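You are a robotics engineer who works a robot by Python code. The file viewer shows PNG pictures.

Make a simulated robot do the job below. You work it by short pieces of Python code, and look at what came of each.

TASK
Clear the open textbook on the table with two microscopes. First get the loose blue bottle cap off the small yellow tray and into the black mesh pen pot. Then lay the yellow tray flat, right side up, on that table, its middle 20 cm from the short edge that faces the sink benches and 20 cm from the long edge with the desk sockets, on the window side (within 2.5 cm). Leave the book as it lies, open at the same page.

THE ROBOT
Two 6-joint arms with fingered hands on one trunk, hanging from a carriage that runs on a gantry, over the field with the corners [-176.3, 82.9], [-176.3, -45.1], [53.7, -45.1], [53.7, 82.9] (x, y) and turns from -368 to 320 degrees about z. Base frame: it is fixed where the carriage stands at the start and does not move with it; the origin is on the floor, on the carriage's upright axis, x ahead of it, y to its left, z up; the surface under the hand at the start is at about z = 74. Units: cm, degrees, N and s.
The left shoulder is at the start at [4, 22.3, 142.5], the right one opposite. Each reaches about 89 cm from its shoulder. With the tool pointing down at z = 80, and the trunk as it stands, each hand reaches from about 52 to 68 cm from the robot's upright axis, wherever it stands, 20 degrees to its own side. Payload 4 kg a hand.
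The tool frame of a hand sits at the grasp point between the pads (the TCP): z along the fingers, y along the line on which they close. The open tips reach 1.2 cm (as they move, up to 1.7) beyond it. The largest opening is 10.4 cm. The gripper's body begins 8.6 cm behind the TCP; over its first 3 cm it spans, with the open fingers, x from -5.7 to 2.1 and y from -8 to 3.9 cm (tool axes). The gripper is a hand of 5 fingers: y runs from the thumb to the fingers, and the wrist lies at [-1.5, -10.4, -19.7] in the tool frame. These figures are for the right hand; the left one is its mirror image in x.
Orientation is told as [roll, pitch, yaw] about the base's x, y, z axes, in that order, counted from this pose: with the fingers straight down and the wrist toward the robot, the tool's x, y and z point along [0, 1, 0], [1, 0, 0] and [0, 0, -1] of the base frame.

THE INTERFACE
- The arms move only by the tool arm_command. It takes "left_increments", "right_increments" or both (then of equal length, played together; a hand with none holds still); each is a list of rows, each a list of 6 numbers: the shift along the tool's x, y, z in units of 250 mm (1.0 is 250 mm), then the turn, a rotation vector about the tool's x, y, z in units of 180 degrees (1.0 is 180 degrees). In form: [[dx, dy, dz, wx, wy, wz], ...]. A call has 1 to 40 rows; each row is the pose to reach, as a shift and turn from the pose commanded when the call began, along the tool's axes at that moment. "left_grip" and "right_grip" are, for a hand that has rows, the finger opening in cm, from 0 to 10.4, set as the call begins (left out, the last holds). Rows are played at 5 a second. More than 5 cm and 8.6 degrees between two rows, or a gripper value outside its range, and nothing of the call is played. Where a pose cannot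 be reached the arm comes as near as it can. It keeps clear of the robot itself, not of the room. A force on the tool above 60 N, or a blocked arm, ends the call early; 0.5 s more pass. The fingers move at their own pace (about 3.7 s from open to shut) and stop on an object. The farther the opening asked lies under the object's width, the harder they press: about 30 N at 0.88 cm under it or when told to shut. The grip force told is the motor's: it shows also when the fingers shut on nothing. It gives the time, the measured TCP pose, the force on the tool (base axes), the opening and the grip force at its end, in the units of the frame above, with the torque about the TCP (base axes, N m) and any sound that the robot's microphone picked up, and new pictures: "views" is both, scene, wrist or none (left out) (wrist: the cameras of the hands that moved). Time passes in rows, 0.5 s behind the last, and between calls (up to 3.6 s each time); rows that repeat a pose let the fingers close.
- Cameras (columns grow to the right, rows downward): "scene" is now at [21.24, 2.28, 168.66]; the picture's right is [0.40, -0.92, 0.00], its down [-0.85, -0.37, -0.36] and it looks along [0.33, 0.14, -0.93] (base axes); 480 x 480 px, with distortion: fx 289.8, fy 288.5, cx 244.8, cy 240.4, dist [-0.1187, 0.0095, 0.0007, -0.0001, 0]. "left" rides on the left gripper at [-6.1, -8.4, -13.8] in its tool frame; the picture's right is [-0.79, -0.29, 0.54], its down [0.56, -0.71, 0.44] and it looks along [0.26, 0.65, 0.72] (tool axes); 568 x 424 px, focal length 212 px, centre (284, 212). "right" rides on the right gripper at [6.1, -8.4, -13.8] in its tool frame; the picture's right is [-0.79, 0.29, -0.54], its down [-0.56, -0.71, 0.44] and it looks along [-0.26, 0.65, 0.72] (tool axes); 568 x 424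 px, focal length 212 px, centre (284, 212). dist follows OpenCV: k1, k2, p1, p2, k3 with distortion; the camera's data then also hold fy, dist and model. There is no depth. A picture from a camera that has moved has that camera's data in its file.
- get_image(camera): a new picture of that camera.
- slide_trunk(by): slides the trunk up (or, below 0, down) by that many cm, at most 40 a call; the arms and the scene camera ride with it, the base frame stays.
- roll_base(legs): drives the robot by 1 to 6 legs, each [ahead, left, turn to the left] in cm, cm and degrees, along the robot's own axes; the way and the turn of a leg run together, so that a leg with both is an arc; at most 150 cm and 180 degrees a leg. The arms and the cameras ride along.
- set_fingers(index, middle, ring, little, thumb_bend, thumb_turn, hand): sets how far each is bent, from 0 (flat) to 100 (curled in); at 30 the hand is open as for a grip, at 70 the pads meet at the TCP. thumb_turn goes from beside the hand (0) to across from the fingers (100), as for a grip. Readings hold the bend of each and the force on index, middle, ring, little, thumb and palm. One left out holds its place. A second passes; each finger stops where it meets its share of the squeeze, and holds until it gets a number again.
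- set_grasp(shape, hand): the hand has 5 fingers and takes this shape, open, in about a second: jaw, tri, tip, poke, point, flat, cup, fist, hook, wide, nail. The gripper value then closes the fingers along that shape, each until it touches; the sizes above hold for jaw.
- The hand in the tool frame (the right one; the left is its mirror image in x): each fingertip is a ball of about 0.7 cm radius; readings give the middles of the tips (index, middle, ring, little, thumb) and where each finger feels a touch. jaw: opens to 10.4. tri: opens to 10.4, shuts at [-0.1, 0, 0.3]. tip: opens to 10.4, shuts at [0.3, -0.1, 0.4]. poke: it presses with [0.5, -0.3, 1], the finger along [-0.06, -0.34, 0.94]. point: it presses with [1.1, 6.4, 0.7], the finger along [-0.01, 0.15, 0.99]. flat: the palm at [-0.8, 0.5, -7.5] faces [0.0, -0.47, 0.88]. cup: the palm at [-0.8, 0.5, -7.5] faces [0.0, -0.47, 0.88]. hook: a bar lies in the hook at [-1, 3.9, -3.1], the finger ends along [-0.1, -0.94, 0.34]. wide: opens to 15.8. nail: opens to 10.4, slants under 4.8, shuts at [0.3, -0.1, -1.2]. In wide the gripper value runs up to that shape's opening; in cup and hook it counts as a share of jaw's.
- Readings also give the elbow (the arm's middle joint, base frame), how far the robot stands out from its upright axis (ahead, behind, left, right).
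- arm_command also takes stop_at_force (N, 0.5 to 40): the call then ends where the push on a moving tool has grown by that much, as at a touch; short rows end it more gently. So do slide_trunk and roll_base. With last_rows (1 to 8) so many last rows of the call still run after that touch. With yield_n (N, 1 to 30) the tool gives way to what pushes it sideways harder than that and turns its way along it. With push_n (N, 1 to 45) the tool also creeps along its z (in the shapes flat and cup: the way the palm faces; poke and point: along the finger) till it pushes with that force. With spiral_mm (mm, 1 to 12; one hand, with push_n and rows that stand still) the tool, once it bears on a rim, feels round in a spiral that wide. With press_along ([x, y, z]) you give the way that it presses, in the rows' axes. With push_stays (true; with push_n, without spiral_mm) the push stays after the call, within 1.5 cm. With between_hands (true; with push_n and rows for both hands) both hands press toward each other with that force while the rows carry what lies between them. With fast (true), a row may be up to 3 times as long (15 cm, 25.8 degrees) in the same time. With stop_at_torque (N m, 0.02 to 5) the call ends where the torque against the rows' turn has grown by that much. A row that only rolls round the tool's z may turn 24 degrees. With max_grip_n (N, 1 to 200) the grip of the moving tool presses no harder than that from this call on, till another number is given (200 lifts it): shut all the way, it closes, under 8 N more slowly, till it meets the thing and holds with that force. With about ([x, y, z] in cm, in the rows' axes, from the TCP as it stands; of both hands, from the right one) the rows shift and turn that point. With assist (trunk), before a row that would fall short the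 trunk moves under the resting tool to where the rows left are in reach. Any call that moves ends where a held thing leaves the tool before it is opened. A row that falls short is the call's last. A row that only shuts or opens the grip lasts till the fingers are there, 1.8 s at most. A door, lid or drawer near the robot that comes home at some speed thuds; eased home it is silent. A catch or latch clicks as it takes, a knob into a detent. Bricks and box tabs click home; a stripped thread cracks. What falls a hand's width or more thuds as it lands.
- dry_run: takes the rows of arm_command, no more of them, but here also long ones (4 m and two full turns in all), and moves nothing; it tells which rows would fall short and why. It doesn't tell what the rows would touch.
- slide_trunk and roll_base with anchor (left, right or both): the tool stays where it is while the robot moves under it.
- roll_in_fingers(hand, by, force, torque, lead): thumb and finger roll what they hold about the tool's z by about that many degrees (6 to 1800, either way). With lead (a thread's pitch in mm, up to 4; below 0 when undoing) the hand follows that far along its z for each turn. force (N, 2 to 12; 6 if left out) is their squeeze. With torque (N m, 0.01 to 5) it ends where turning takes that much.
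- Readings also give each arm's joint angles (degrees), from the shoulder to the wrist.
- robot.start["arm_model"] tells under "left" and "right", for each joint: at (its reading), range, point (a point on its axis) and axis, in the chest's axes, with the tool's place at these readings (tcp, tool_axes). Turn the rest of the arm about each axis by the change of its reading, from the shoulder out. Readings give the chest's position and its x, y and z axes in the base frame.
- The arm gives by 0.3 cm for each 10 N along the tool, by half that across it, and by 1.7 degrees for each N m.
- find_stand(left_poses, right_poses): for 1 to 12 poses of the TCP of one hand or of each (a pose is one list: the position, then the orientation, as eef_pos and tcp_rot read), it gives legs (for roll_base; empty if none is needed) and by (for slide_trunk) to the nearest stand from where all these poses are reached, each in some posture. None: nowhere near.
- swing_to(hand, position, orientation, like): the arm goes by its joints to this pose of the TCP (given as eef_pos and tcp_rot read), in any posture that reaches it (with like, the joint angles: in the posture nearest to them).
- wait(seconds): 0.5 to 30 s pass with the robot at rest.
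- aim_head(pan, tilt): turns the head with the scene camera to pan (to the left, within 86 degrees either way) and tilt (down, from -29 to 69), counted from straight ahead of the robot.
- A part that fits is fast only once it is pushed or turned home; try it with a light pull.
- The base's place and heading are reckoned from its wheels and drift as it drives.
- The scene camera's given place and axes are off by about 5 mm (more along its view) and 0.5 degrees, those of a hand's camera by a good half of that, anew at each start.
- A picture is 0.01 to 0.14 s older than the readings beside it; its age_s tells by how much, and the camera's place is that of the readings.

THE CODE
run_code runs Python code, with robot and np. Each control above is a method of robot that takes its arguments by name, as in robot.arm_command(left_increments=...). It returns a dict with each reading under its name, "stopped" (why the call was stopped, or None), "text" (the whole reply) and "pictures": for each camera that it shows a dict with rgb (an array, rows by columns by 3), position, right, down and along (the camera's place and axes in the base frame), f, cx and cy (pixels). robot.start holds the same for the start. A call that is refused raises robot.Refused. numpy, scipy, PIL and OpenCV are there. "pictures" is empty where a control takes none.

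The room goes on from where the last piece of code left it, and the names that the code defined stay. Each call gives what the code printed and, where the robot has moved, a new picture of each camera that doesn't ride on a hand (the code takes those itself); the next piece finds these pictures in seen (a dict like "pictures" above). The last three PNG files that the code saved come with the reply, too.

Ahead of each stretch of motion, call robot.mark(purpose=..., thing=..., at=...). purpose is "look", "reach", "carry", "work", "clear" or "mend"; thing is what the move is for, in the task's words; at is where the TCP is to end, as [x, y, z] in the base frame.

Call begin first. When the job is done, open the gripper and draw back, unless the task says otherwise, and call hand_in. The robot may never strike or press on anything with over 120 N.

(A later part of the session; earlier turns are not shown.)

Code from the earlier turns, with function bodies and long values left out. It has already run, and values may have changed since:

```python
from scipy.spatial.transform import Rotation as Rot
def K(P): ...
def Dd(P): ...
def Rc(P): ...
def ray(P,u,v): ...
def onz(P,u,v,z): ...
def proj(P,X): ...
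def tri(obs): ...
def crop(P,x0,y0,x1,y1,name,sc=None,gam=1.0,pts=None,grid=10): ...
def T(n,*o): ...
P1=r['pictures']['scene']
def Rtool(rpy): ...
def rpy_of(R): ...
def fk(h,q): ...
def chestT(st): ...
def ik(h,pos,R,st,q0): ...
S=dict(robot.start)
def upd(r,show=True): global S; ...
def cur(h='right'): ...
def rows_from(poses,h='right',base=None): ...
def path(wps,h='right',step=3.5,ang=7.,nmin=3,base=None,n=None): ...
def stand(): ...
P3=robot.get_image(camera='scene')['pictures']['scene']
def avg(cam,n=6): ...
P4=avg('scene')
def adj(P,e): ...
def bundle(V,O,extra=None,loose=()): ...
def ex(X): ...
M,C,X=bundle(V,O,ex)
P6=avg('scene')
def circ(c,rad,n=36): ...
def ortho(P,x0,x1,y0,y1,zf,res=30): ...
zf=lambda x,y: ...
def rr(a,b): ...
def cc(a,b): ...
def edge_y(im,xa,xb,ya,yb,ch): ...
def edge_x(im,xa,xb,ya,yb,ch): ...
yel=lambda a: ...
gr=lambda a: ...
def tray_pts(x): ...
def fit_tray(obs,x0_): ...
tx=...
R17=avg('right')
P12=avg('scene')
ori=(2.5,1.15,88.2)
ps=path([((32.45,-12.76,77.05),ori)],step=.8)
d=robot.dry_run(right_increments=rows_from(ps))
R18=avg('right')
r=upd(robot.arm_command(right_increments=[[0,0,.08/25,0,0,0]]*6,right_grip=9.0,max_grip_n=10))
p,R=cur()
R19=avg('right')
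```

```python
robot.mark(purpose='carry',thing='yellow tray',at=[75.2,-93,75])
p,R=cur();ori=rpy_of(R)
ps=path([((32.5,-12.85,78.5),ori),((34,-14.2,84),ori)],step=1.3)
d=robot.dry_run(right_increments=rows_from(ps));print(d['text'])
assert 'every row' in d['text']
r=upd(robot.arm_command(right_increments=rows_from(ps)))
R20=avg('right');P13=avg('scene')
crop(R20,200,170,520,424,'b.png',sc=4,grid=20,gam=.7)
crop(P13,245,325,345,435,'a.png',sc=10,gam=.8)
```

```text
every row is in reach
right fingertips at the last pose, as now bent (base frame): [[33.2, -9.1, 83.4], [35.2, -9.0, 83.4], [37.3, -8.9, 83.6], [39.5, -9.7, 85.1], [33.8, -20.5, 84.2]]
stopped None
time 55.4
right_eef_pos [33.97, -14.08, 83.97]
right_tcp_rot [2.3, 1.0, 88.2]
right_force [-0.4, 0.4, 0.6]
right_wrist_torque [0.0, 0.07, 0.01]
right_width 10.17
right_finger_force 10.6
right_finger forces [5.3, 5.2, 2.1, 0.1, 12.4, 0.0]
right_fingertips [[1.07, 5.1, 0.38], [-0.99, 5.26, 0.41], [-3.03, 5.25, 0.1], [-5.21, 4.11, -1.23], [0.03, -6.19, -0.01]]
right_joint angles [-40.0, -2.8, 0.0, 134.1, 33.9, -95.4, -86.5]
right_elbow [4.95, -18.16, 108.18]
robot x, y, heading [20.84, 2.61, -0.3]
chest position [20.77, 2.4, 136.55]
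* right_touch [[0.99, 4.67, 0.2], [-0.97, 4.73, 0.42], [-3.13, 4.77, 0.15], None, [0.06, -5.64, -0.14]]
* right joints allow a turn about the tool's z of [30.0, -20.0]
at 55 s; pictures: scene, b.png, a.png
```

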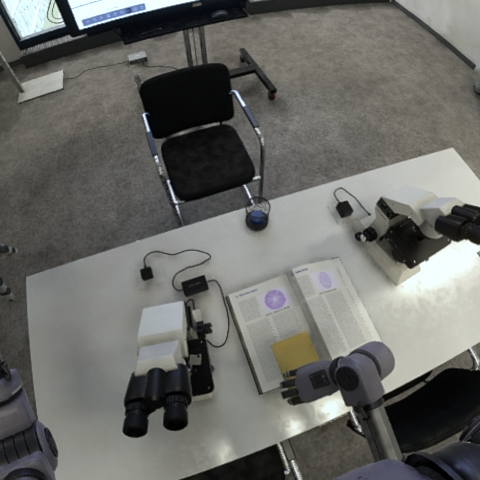

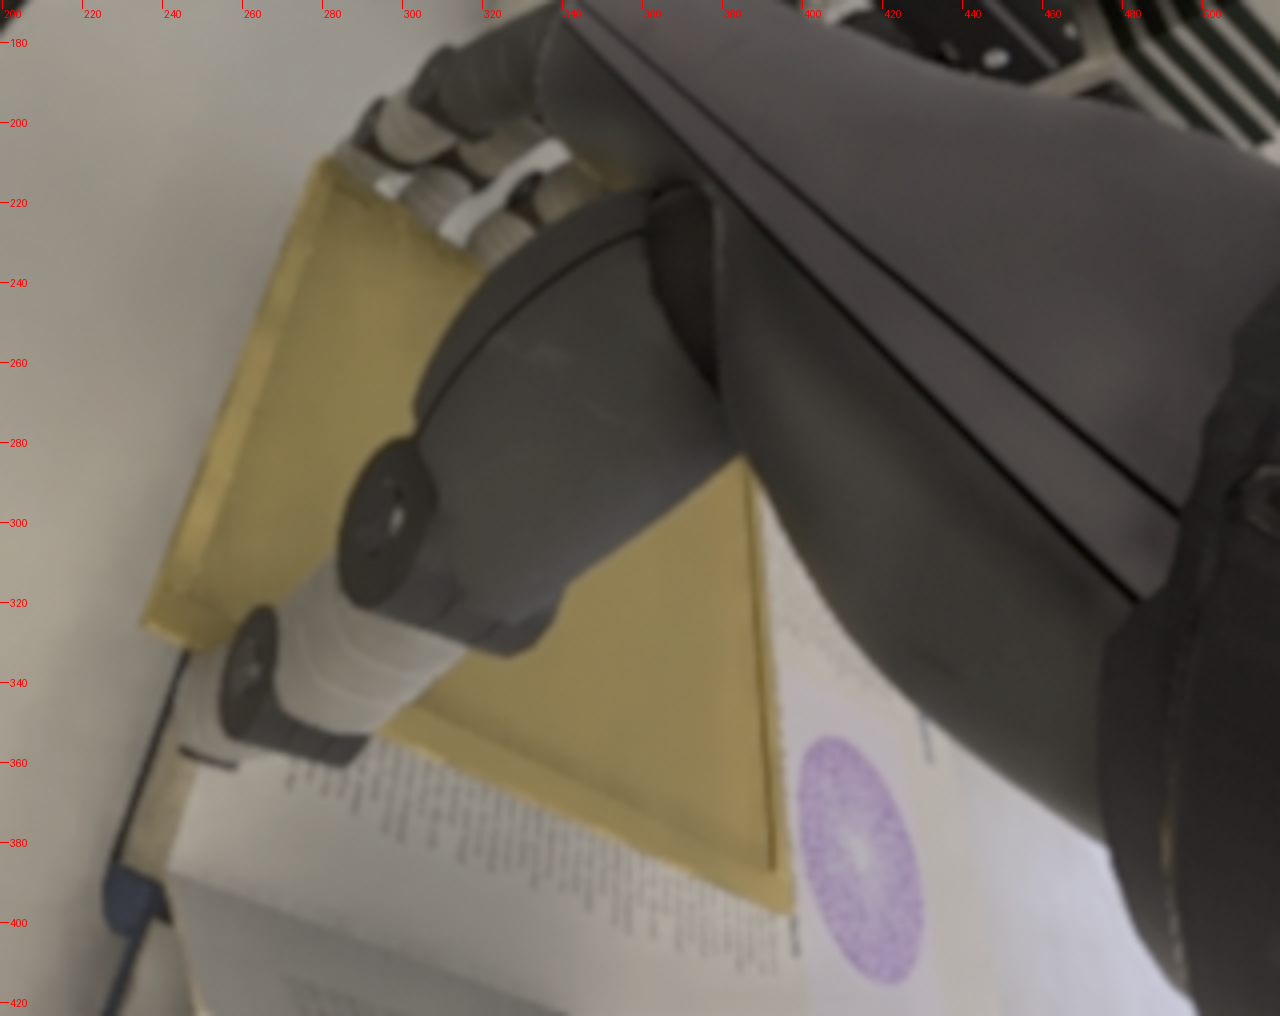

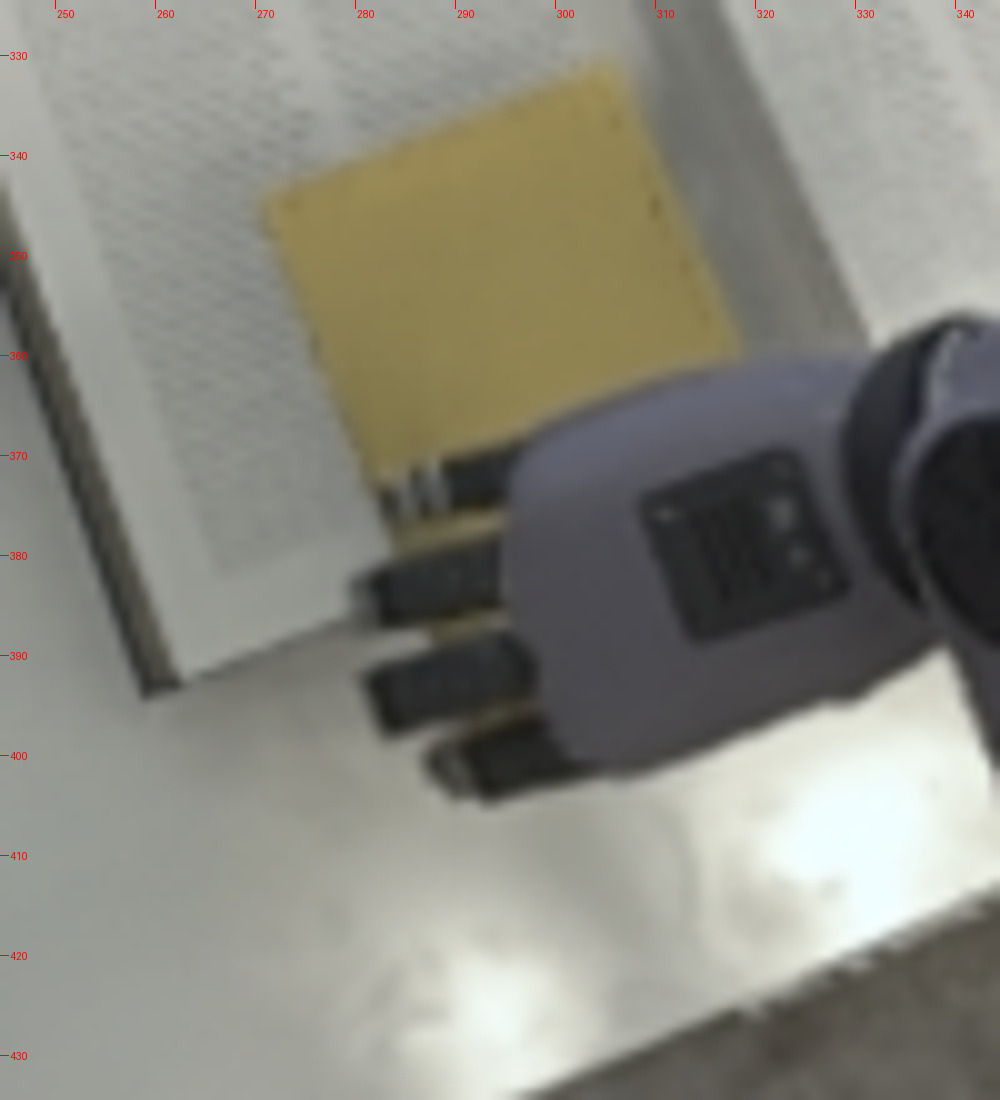

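```python
cr,cs=adj(R20,M['r']),adj(P13,M['s'])
tx=fit_tray([(cr,'NRb',(233.7,326)),(cr,'FRb',(396.5,399)),(cr,'NL',(280.5,208)),(cs,'FL',(270.2,344)),(cs,'FR',(306.3,330))],[40,-14,84,0,0,0])
p,R=cur();tray_t=R.T@(tx[:3]-p);tray_R=R.T@Rot.from_euler('xyz',tx[3:],degrees=True).as_matrix();print(tray_t)
T('chair2 top',(adj(P3,M['s']),468,319),(adj(P1,M['s']),350,334))
c6=adj(P6,M['s'])
print('mic2 base',onz(c6,391,287,74.2),onz(c6,414,272,74.2))
T('stage2 corner',(adj(P4,M['s']),366,212),(c6,403,270))
T('eye1R',(adj(P3,M['s']),133,307),(c6,160.5,427))
T('mic1 top',(adj(P3,M['s']),146,255),(c6,160,357))
st=stand()
for pl,o in [((50,42,124),(0,0,0)),((45,42,122),(0,0,0)),((42,40,120),(0,0,0)),((59,42,128),(0,0,0)),((45,46,120),(0,0,0))]:
    q,e,pts=ik('left',np.array(pl)+[st[0],st[1],0],Rtool(o),st,S['left_joint angles']);print('L',pl,q,round(e,2),pts[3])
ps=path([((34,-24,87),(2,1,70)),((33.5,-44,86),(0,0,10))],step=3)
q=S['right_joint angles']
for p_,R_ in ps[::2]+ps[-1:]:
    q,e,pts=ik('right',p_,R_,st,q);print(p_,q,round(e,2),pts[3])
print(robot.dry_run(right_increments=rows_from(ps))['text'])
st2=(25,-45,0,136.5);b=(ps[-1][0]+[25-st[0],-45-st[1],0],ps[-1][1])
ps2=path([((68,-93.5,82),(0,0,2)),((75.5,-93,75),(0,0,0))],base=b)
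for p_,R_ in ps2[::2]+ps2[-1:]:
    q,e,pts=ik('right',p_,R_,st2,q);print(p_,q,round(e,2),pts[3])
```

```text
tray [ 39.94 -14.77  82.96  -2.7    1.71  -0.04] res [ 0.1 -0.   0.  -0.3  0.1  0.2  0.9 -0.   0.2  0.1]
[-6.02 -0.48  0.77]
chair2 top [ 11.08 -71.49  80.06] [array([0.3, 0.8]), array([-0.6, -0.4])]
mic2 base [ 50.63 -56.66  74.2 ] [ 52.2  -67.29  74.2 ]
stage2 corner [ 52.38 -53.63  88.47] [array([ 0.9, -0.6]), array([-1.1,  0.6])]
eye1R [ 39.6   12.76 110.99] [array([ 0.3, -0. ]), array([-0.3,  0.1])]
mic1 top [ 50.53   9.73 108.39] [array([-4.1,  0.5]), array([ 4.6, -1. ])]
L (50, 42, 124) [  33.52   48.65    0.    121.6    51.51 -107.13   24.42] 0.0 [ 39.99  50.48 119.27]
L (45, 42, 122) [ 10.33  82.37   0.   131.42  66.64 -76.23  42.7 ] 1.05 [ 28.74  58.78 132.61]
L (42, 40, 120) [  7.58  79.28   0.   137.85  61.44 -80.65  47.84] 2.5 [ 28.79  58.49 130.61]
L (59, 42, 128) [  55.43   26.62    0.     96.9    27.75 -114.57    3.49] 0.0 [ 51.93  40.03 121.59]
L (45, 46, 120) [  7.05  83.74   0.   124.68  67.88 -71.79  36.87] 2.53 [ 28.41  58.88 133.21]
[ 33.97 -14.62  84.18] [-40.66  -0.74   0.   134.8   35.59 -94.02 -84.6 ] 0.0 [  4.58 -19.41 108.48]
[ 34.   -18.89  85.87] [-46.6   18.77   0.   138.55  46.99 -78.34 -69.13] 0.0 [  3.08 -30.92 111.97]
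[ 34.   -24.48  87.  ] [-59.28  47.12   0.   138.44  52.57 -45.54 -49.09] 0.0 [  6.04 -45.07 121.99]
[ 33.96 -29.99  86.98] [-66.    57.52   0.   132.56  45.6  -26.   -30.06] 1.94 [  8.97 -48.89 126.27]
[ 33.86 -34.83  86.87] [-66.    56.08   0.   125.59  36.65 -18.5  -14.05] 4.27 [  8.31 -48.41 125.98]
[ 33.73 -39.05  86.62] [-66.    53.22   0.   117.08  18.92 -10.32  10.14] 5.48 [  7.03 -47.42 125.41]
[ 33.57 -42.69  86.21] [-66.    53.39   0.   106.06 -18.74  -3.89  58.12] 5.93 [  7.11 -47.48 125.44]
[ 33.5 -44.   86. ] [-66.    54.18   0.   104.87 -31.44  -7.82  75.8 ] 6.28 [  7.45 -47.76 125.6 ]
[ 33.5 -44.   86. ] [-66.    54.18   0.   104.87 -31.45  -7.82  75.8 ] 6.28 [  7.45 -47.76 125.6 ]
right hand would fall short: row 7, 8, 9, 10, 11, 12, 13, 14, 15 (row 7: joint 1 at its end (1 is at the shoulder); short by 2.9 cm and 7.0 degrees; the last pose is in reach with the trunk moved by 10.0 cm; with assist the robot looks for a place from which the rows are in reach)
right fingertips at the last pose, as now bent (base frame): [[38.4, -42.2, 85.6], [38.9, -44.2, 85.6], [39.3, -46.2, 85.9], [38.5, -48.5, 87.2], [27.5, -45.2, 86.0]]
[ 38.38 -91.48  86.  ] [-66.    55.16   0.   104.78 -33.73  -8.32  79.34] 6.12 [ 12.28 -95.54 125.74]
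[ 43.56 -92.11  85.88] [ -66.     75.96    0.     95.39 -103.93  -11.38  172.  ] 3.5 [  22.61 -100.68  130.34]
[ 50.05 -92.74  85.43] [-66.    84.08   0.    95.56 -89.4  -12.29 167.03] 0.41 [  26.99 -101.52  132.3 ]
[ 56.51 -93.18  84.61] [-40.14  66.47   0.    89.89 -99.76  13.3  162.53] 0.0 [ 22.46 -98.85 124.05]
[ 62.92 -93.44  83.36] [ -21.02   54.26    0.     81.27 -108.31   28.36  158.37] 0.0 [ 24.62 -95.23 116.66]
[ 69.17 -93.49  81.5 ] [  -5.27   44.39    0.     69.54 -115.12   35.87  152.4 ] 0.0 [ 29.75 -91.37 111.74]
[ 73.87 -93.18  77.03] [   7.94   34.93    0.     50.84 -116.09   34.17  139.06] 0.0 [ 35.89 -87.   108.98]
[ 75.5 -93.   75. ] [  13.62   31.53    0.     40.66 -113.49   31.58  130.71] 0.0 [ 38.84 -85.3  108.71]
[ 75.5 -93.   75. ] [  13.62   31.53    0.     40.66 -113.49   31.58  130.71] 0.0 [ 38.84 -85.3  108.71]
at 55 s; pictures: scene
```

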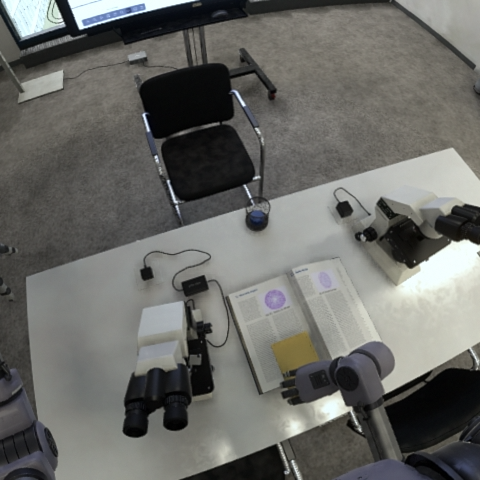

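```python
st=stand()
for pl,o in [((43,38,118),(0,0,0)),((45,40,119),(0,0,0)),((46,42,118),(0,0,0)),((46,43,119),(0,0,0)),((44,41,118),(0,0,0))]:
    pl_=np.array(pl)+[st[0],st[1],0]
    q,e,pts=ik('left',pl_,Rtool(o),st,S['left_joint angles']);print('L',pl,q,round(e,2),pts[3],pts[5])
    print(robot.dry_run(left_increments=rows_from(path([(pl_,o)],h='left',n=14),h='left'))['text'][:200])
ps=path([((34.6,-21,86.5),(2.3,1,88)),((35.3,-43.5,86),(2.3,1,88))],step=3)
q=S['right_joint angles']
for p_,R_ in ps[::2]+ps[-1:]:
    q,e,pts=ik('right',p_,R_,st,q);print(p_,q,round(e,2),pts[3])
print(robot.dry_run(right_increments=rows_from(ps))['text'])
st2=(25.5,-44.8,0,136.5);b=(ps[-1][0]+[25.5-st[0],-44.8-st[1],0],ps[-1][1])
ps2=path([((55,-92,85),(2,1,55)),((75.5,-93,79),(0,0,0)),((75.5,-93,75),(0,0,0))],base=b)
for p_,R_ in ps2[::2]+ps2[-1:]:
    q,e,pts=ik('right',p_,R_,st2,q);print(p_,q,round(e,2),pts[3],pts[5])
```

```text
L (43, 38, 118) [  2.95  77.1    0.   139.59  55.95 -78.2   49.57] 0.91 [ 28.36  58.22 129.04] [ 54.17  41.19 137.85]
left hand would fall short: row 12, 13, 14 (row 12: the arm can't take that pose from this posture; short by 0.4 cm and 0.0 degrees; the last pose is in reach with the trunk moved by -5.0 cm; with ass
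L (45, 40, 119) [  4.6   79.81   0.   134.57  59.87 -74.47  46.04] 0.45 [ 28.45  58.54 130.73] [ 55.78  43.6  138.8 ]
left hand would fall short: row 13, 14 (row 13: the arm can't take that pose from this posture; short by 0.4 cm and 0.0 degrees; another posture of the arm reaches the last pose; with assist the robot
L (46, 42, 118) [  2.67  80.9    0.   130.54  60.3  -70.51  43.17] 0.53 [ 28.22  58.65 131.26] [ 56.89  45.59 137.81]
left hand would fall short: row 13, 14 (row 13: the arm can't take that pose from this posture; short by 0.6 cm and 0.0 degrees; another posture of the arm reaches the last pose; with assist the robot
L (46, 43, 119) [  4.61  81.84   0.   129.02  62.89 -71.05  41.5 ] 0.88 [ 28.36  58.74 131.93] [ 57.27  46.42 138.9 ]
left hand would fall short: row 13, 14 (row 13: the arm can't take that pose from this posture; short by 1.3 cm and 0.0 degrees; another posture of the arm reaches the last pose; with assist the robot
L (44, 41, 118) [  3.08  79.67   0.   134.03  59.   -74.41  45.6 ] 1.6 [ 28.3   58.53 130.56] [ 55.94  43.84 137.99]
left hand would fall short: row 12, 13, 14 (row 12: the arm can't take that pose from this posture; short by 1.5 cm and 0.0 degrees; the last pose is in reach with the trunk moved by -10.0 cm; with as
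[ 34.02 -14.59  84.21] [-40.28  -0.95   0.   134.73  35.45 -94.86 -85.2 ] 0.0 [  4.77 -19.28 108.35]
[ 34.44 -18.68  86.09] [-42.66  17.2    0.   138.05  47.9  -86.56 -74.51] 0.0 [  4.62 -30.03 110.33]
[ 34.76 -24.28  86.5 ] [-48.27  43.32   0.   136.2   62.1  -65.47 -67.76] 0.0 [  7.96 -43.47 117.63]
[ 35.01 -29.94  86.47] [-58.36  71.2    0.   131.42  77.06 -38.12 -68.58] 0.0 [ 16.75 -52.46 128.16]
[ 35.2  -35.59  86.36] [-66.    95.43   0.   121.03 119.65 -19.48 -98.73] 0.94 [ 28.8  -54.18 135.11]
[ 35.29 -41.24  86.13] [ -66.     98.37    0.    107.6   146.85  -28.13 -125.29] 1.2 [ 30.4  -53.97 135.82]
[ 35.3 -43.5  86. ] [ -66.     98.04    0.    102.72  150.79  -32.33 -130.21] 1.16 [ 30.22 -54.   135.75]
[ 35.3 -43.5  86. ] [ -66.     98.04    0.    102.72  150.79  -32.33 -130.21] 1.16 [ 30.22 -54.   135.75]
right hand would fall short: row 8, 9, 10, 11, 12, 13 (row 8: joint 1 at its end (1 is at the shoulder); short by 1.0 cm and 0.0 degrees; the last pose is in reach with the trunk moved by 5.0 cm; with assist the robot looks for a place from which the rows are in reach)
right fingertips at the last pose, as now bent (base frame): [[34.5, -38.5, 85.6], [36.5, -38.4, 85.5], [38.7, -38.4, 85.7], [40.8, -39.7, 86.9], [35.2, -49.8, 86.1]]
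[ 40.67 -90.76  86.  ] [ -66.     98.56    0.    102.11  153.09  -32.1  -130.73] 1.08 [  35.41 -101.12  135.82] [  43.05 -101.21  104.82]
[ 45.74 -91.25  85.82] [ -57.56   93.39    0.    102.47  144.22  -31.37 -113.51] 0.0 [  32.84 -101.45  135.04] [  45.51 -101.61  105.65]
[ 51.76 -91.77  85.34] [-39.63  75.16   0.   102.22 112.18 -39.46 -79.88] 0.0 [  26.21 -100.36  127.79] [  49.1  -101.77  105.18]
[ 57.3  -92.14  84.75] [-27.57  63.19   0.    99.54  93.95 -44.41 -59.76] 0.0 [ 25.   -97.81 121.35] [  52.34 -101.21  104.59]
[ 62.42 -92.41  84.12] [-18.17  53.3    0.    96.4   77.64 -47.07 -43.08] 0.0 [ 25.96 -94.69 116.02] [  55.37 -100.01  103.95]
[ 67.36 -92.64  83.31] [ -9.39  43.78   0.    91.81  61.26 -49.   -28.72] 0.0 [ 28.43 -90.91 111.5 ] [ 58.6  -98.29 103.1 ]
[ 72.19 -92.86  81.99] [ -0.48  34.49   0.    84.32  44.93 -49.26 -16.59] 0.0 [ 32.29 -86.58 108.12] [ 62.23 -96.16 101.75]
[ 75.5  -93.    77.67] [  8.14  26.33   0.    69.52  34.43 -43.39 -13.05] 0.0 [ 36.86 -82.36 106.4 ] [ 65.06 -94.51  97.4 ]
[ 75.5 -93.   75. ] [ 10.62  24.64   0.    62.3   35.97 -39.47 -17.75] 0.0 [ 38.24 -81.44 106.32] [ 65.06 -94.51  94.73]
[ 75.5 -93.   75. ] [ 10.62  24.64   0.    62.3   35.97 -39.47 -17.75] 0.0 [ 38.24 -81.44 106.32] [ 65.06 -94.51  94.73]
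at 55 s; pictures: scene
```

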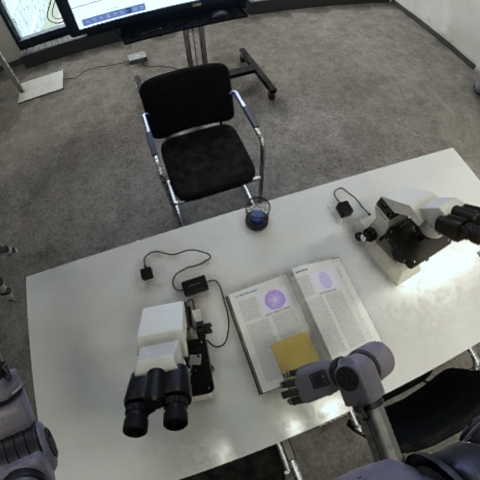

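```python
r=upd(robot.slide_trunk(by=18))
R21=avg('right')
crop(R21,200,170,520,424,'b.png',sc=4,grid=20,gam=.7,pts=[(233.7,326),(396.5,399),(280.5,208)])
st=stand()
ps=path([((46,-22,110),(2,1,65)),((64,-43,121),(0.5,1,0))],step=3,ang=6)
q=S['right_joint angles']
for p_,R_ in ps[::2]+ps[-1:]:
    q,e,pts=ik('right',p_,R_,st,q);print(p_,q,round(e,2),pts[3],'far end',p_+R_@[-14,0,1])
print(robot.dry_run(right_increments=rows_from(ps))['text'])
```

```text
stopped None
time 58.2
right_eef_pos [34.1, -14.1, 101.9]
right_tcp_rot [2.3, 1.0, 88.3]
right_force [-0.1, -0.2, -0.6]
right_wrist_torque [0.02, 0.02, -0.01]
right_width 10.25
right_finger_force 10.0
right_finger forces [5.6, 5.6, 0.3, 0.0, 11.5, 0.1]
right_fingertips [[1.07, 5.1, 0.38], [-0.99, 5.26, 0.41], [-3.01, 5.02, 0.11], [-5.24, 4.3, -1.26], [0.1, -6.22, -0.17]]
right_joint angles [-40.0, -2.7, 0.0, 134.1, 34.0, -95.3, -86.5]
right_elbow [4.97, -18.26, 126.11]
robot x, y, heading [20.84, 2.61, -0.3]
chest position [20.8, 2.49, 154.59]
* right_touch [[0.96, 4.65, 0.22], [-1.04, 4.74, 0.39], None, None, [0.15, -5.78, -0.08]]
[ 34.52 -14.33 102.19] [-39.52  -1.51   0.   134.34  35.02 -95.05 -84.87] 0.0 [  5.18 -18.86 126.13] far end [ 48.46 -14.93 100.63]
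[ 37.87 -16.25 104.52] [-36.57   7.02   0.   137.14  41.19 -92.55 -72.13] 0.0 [  6.8  -23.97 125.36] far end [ 51.68 -18.21 102.97]
[ 41.97 -18.9  107.33] [-33.44  19.82   0.   139.21  48.34 -85.47 -55.81] 0.0 [  9.38 -31.45 125.91] far end [ 55.39 -22.72 105.81]
[ 45.92 -21.93 109.95] [-31.57  34.31   0.   139.66  53.5  -74.43 -39.61] 0.0 [ 12.37 -39.18 128.79] far end [ 58.58 -27.81 108.46]
[ 49.71 -25.32 112.38] [-31.48  49.43   0.   138.68  55.55 -61.1  -23.01] 0.0 [ 15.55 -45.93 133.93] far end [ 61.13 -33.36 110.93]
[ 53.34 -28.93 114.68] [-33.96  65.44   0.   136.47  53.28 -46.37  -3.51] 0.0 [ 19.16 -51.1  141.04] far end [ 63.01 -39.01 113.29]
[ 56.61 -32.58 116.7 ] [-38.03  79.66   0.   132.6   44.74 -34.32  20.49] 0.47 [ 23.21 -53.67 147.87] far end [ 64.13 -44.35 115.38]
[ 59.48 -36.19 118.44] [-33.05  79.64   0.   129.1   43.54 -38.13  30.34] 0.97 [ 23.79 -53.67 147.76] far end [ 64.56 -49.21 117.18]
[ 62.01 -39.78 119.9 ] [-28.78  79.7    0.   125.54  42.44 -42.19  39.37] 1.0 [ 24.31 -53.67 147.74] far end [ 64.45 -53.55 118.71]
[ 63.79 -42.64 120.89] [-25.87  79.79   0.   122.67  41.62 -45.48  46.11] 0.73 [ 24.69 -53.68 147.79] far end [ 64.05 -56.63 119.76]
[ 64. -43. 121.] [-25.54  79.81   0.   122.32  41.53 -45.88  46.93] 0.67 [ 24.73 -53.69 147.79] far end [ 63.98 -56.99 119.88]
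right hand would fall short: row 12, 13, 14, 15, 16, 17, 18, 19, 20 (row 12: the arm can't take that pose from this posture; short by 0.3 cm and 1.0 degrees; the last pose is in reach with the trunk moved by 5.0 cm; with assist the robot looks for a place from which the rows are in reach)
right fingertips at the last pose, as now bent (base frame): [[69.0, -42.1, 120.6], [69.1, -44.1, 120.6], [68.9, -46.1, 120.9], [68.2, -48.3, 122.3], [57.6, -42.9, 121.3]]
at 58 s; pictures: scene, b.png
```

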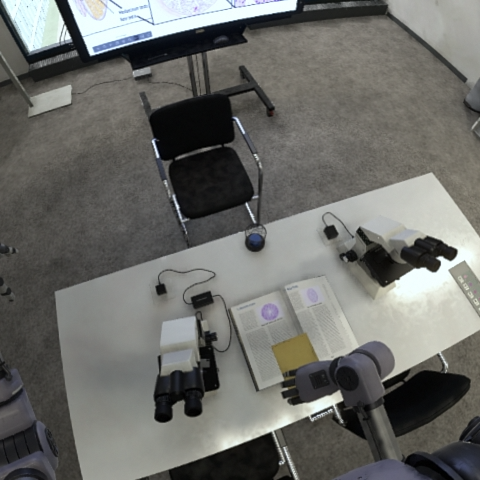

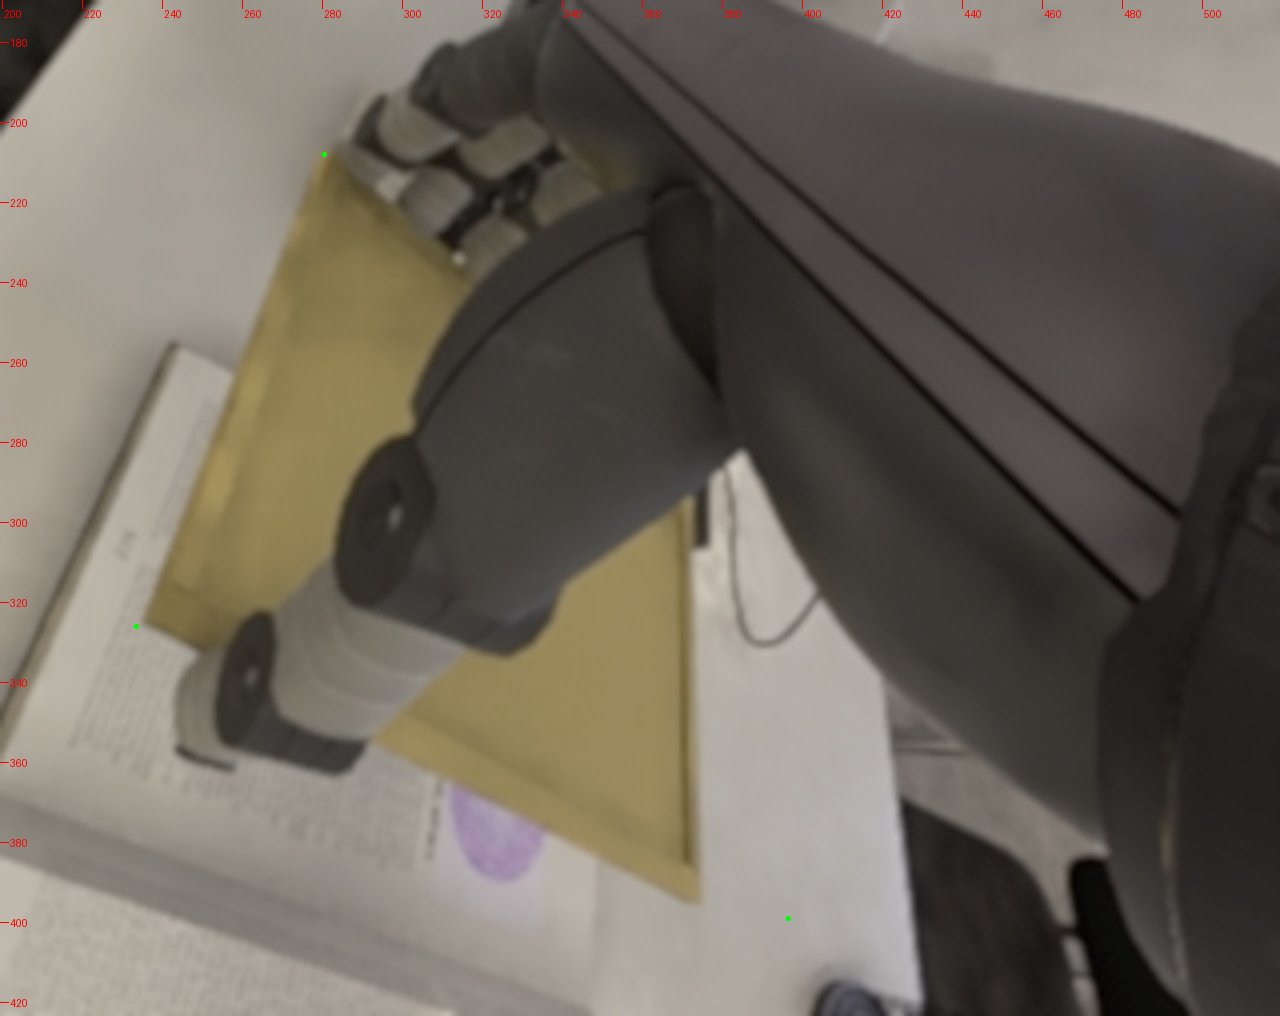

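```python
P14=avg('scene')
cr=adj(R21,M['r'])
tx=fit_tray([(cr,'NRb',(235,325.5)),(cr,'FRb',(373.5,396)),(cr,'NL',(281.7,206.3))],[40,-14,101,0,5,0])
robot.mark(purpose='mend',thing='yellow tray (sags in the grip: lean it on the edge of the textbook to grip its middle)',at=[27.9,-15,75.6])
ps=path([((28.6,-15,80.5),(-11,0.5,88.3)),((28.1,-15,77.6),(-11,0.3,88.3))],step=4.3)
d=robot.dry_run(right_increments=rows_from(ps+[(np.array([27.9,-15,75.4]),Rtool((-10,0,88.3)))]));print(len(ps),d['text'])
assert 'every row' in d['text']
r=upd(robot.arm_command(right_increments=rows_from(ps)))
R22=avg('right');P15=avg('scene')
crop(R22,200,170,520,424,'b.png',sc=4,grid=20,gam=.7,pts=[(233.7,326),(396.5,399),(280.5,208)])
crop(P15,245,325,345,435,'a.png',sc=10,gam=.8)
```

```text
tray [ 39.69 -14.73 100.4   -4.37  11.26  -0.62] res [-0.  0.  0. -0.  0.  0.]
9 every row is in reach
right fingertips at the last pose, as now bent (base frame): [[27.1, -9.9, 74.9], [29.0, -9.9, 75.2], [31.0, -10.2, 75.8], [32.9, -10.9, 77.6], [27.5, -21.4, 75.5]]
stopped None
time 60.3
right_eef_pos [28.01, -14.95, 77.67]
right_tcp_rot [-10.9, 0.7, 88.5]
right_force [-0.7, 0.2, -0.8]
right_wrist_torque [0.02, 0.01, 0.05]
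right_width 10.14
right_finger_force 9.6
right_finger forces [5.7, 4.9, 0.2, 0.0, 10.6, 0.1]
right_fingertips [[1.07, 5.1, 0.38], [-0.97, 5.04, 0.43], [-2.93, 4.84, 0.11], [-5.24, 4.3, -1.26], [-0.02, -6.28, -0.05]]
right_joint angles [-33.4, 2.0, 0.0, 80.6, 53.7, -49.1, -128.5]
right_elbow [8.25, -21.29, 124.13]
robot x, y, heading [20.84, 2.6, -0.3]
chest position [20.8, 2.48, 154.59]
* right_touch [[1.0, 4.64, 0.26], [-1.1, 4.68, 0.4], None, None, [-0.02, -5.79, -0.1]]
* right joints allow a turn about the tool's z of [60.0, -60.0]
at 60 s; pictures: scene, b.png, a.png
```

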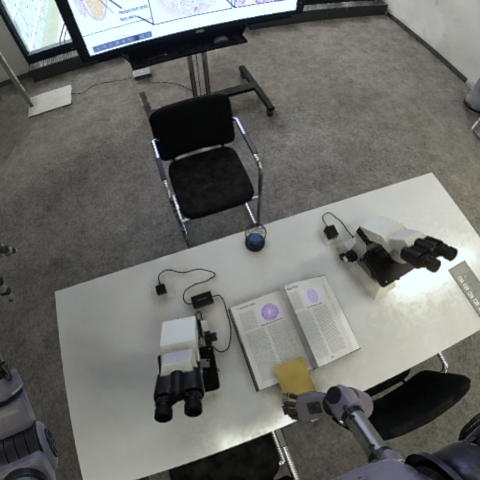

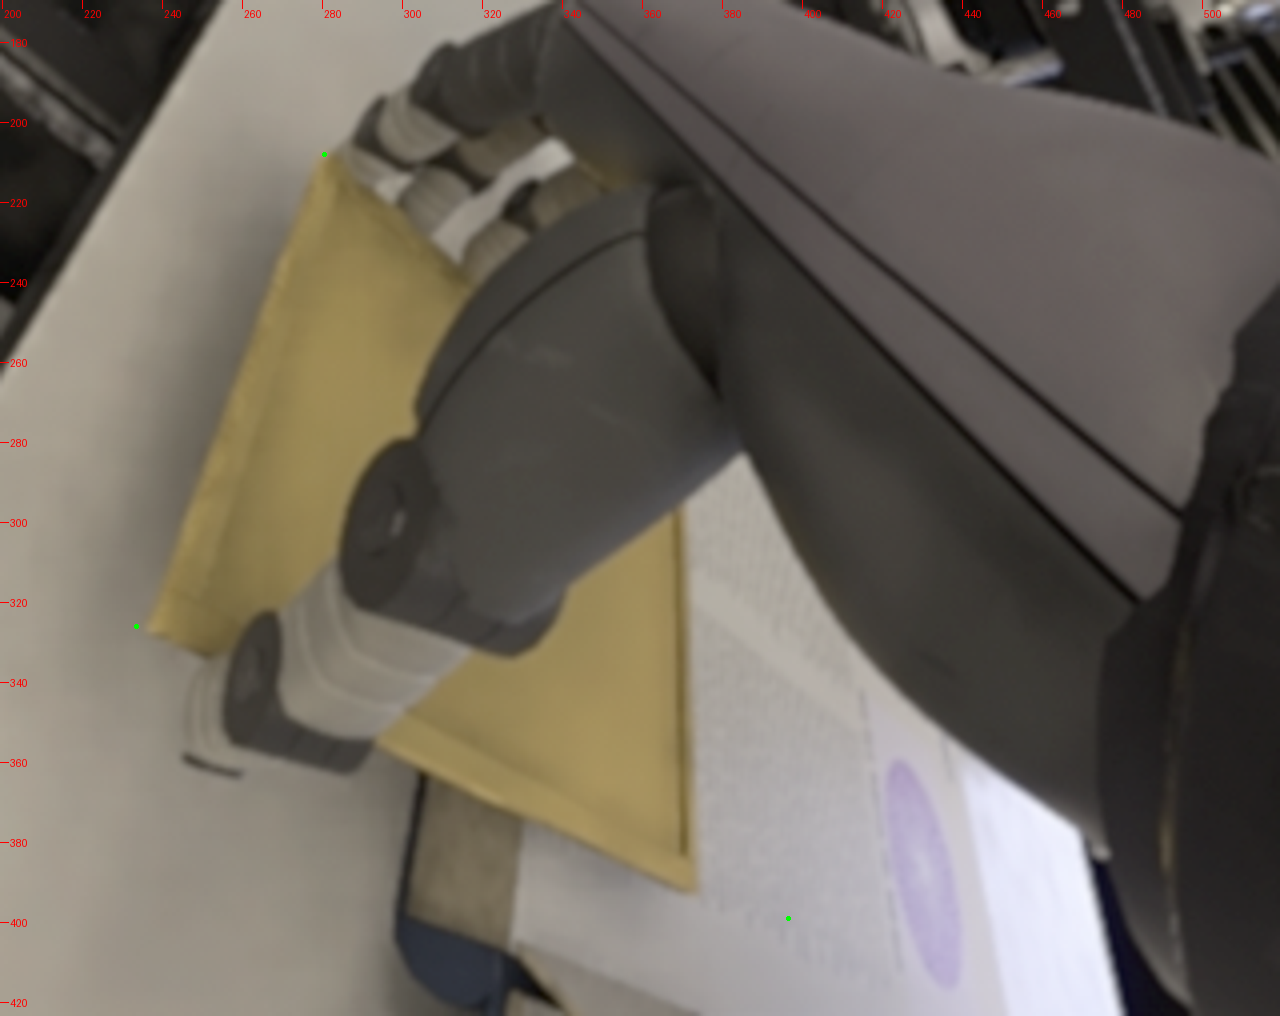

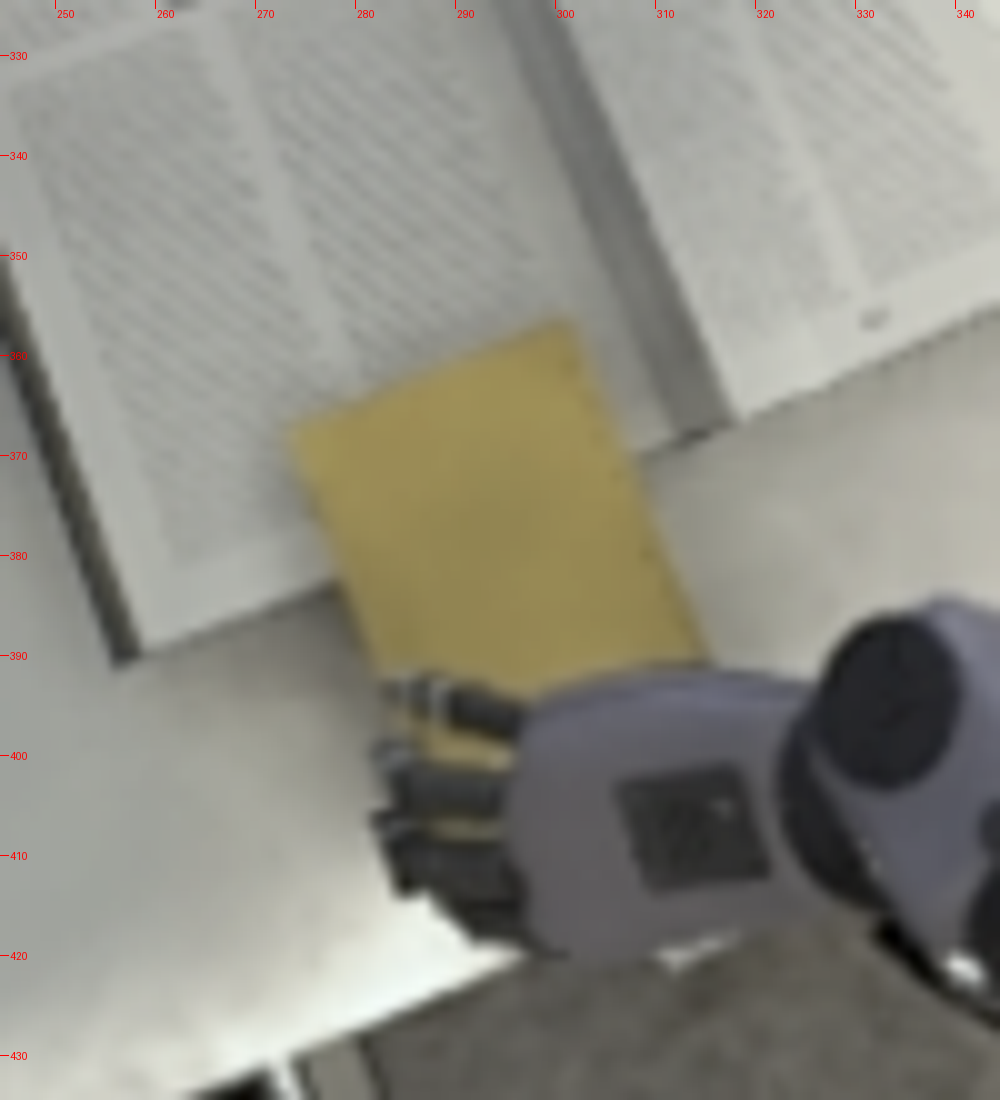

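```python
cr,cs=adj(R22,M['r']),adj(P15,M['s'])
tx=fit_tray([(cr,'NRb',(236.3,327.5)),(cr,'FRb',(372.5,393)),(cr,'NL',(281,207.3)),(cs,'FL',(272.5,367.3)),(cs,'FR',(301.7,355.5))],[34,-15,77,0,0,0])
print(tray_pts(tx));print('gutter corner',onz(cr,327.5,404,76.9))
```

```text
tray [ 34.02 -15.59  77.26  -4.06  -1.78   0.78] res [ 0.  -0.   0.  -0.1  0.1  0.2  0.8  0.1 -0.2  0.3]
{'NL': array([ 26.2 , -10.55,  77.2 ]), 'NLb': array([ 26.22, -10.58,  76.66]), 'NR': array([ 26.32, -20.77,  77.93]), 'NRb': array([ 26.34, -20.81,  77.38]), 'FL': array([ 41.69, -10.34,  77.68]), 'FLb': array([ 41.71, -10.37,  77.14]), 'FR': array([ 41.81, -20.56,  78.41]), 'FRb': array([ 41.83, -20.6 ,  77.86])}
gutter corner [ 36.81 -22.53  76.9 ]
at 60 s; pictures: none, as the robot has not moved
```

```python
r=upd(robot.wait(seconds=3))
R23=avg('right')
crop(R23,200,170,520,424,'b.png',sc=4,grid=20,gam=.7,pts=[(236.3,327.5),(372.5,393),(281,207.3)])
def ymask(P):
    a=P['rgb'].astype(float);return np.clip(((a[...,0]-a[...,2])/(a[...,0]+1)-.15)/.25,0,1)
def edges(P):
    m=ymask(P);return np.round([360+m[320:380,360:410].sum(1).mean(),280-m[250:275,230:280].sum(1).mean(),350+m[350:410,320:360].sum(0).mean()],2)
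for P in (R19,R20,R21,R22,R23): print(edges(P))
```

```text
stopped None
time 63.3
right_eef_pos [28.01, -14.93, 77.71]
right_tcp_rot [-10.9, 0.7, 88.5]
right_force [-0.2, -0.2, -0.4]
right_wrist_torque [-0.05, 0.02, 0.0]
right_width 10.05
right_finger_force 10.0
right_finger forces [5.3, 4.4, 0.2, 0.0, 10.0, 0.0]
right_fingertips [[0.99, 5.08, 0.47], [-0.97, 5.04, 0.43], [-2.96, 4.54, 0.06], [-5.24, 4.3, -1.26], [-0.06, -6.25, 0.09]]
right_joint angles [-33.4, 1.9, 0.0, 80.7, 53.6, -49.1, -128.3]
right_elbow [7.95, -20.95, 124.34]
robot x, y, heading [20.84, 2.61, -0.3]
chest position [20.8, 2.49, 154.59]
* left_mean force [0.01, -0.02, -0.08]
* right_mean force [-0.16, -0.06, -0.48]
* right_touch [[1.01, 4.54, 0.16], [-0.99, 4.6, 0.35], [-3.13, 4.63, 0.83], None, [-0.04, -5.83, -0.03]]
[409.93 251.33 371.22]
[394.84 253.73 374.69]
[374.2  257.1  379.29]
[373.28 252.18 385.15]
[372.85 251.39 385.92]
at 63 s; pictures: scene, b.png
```

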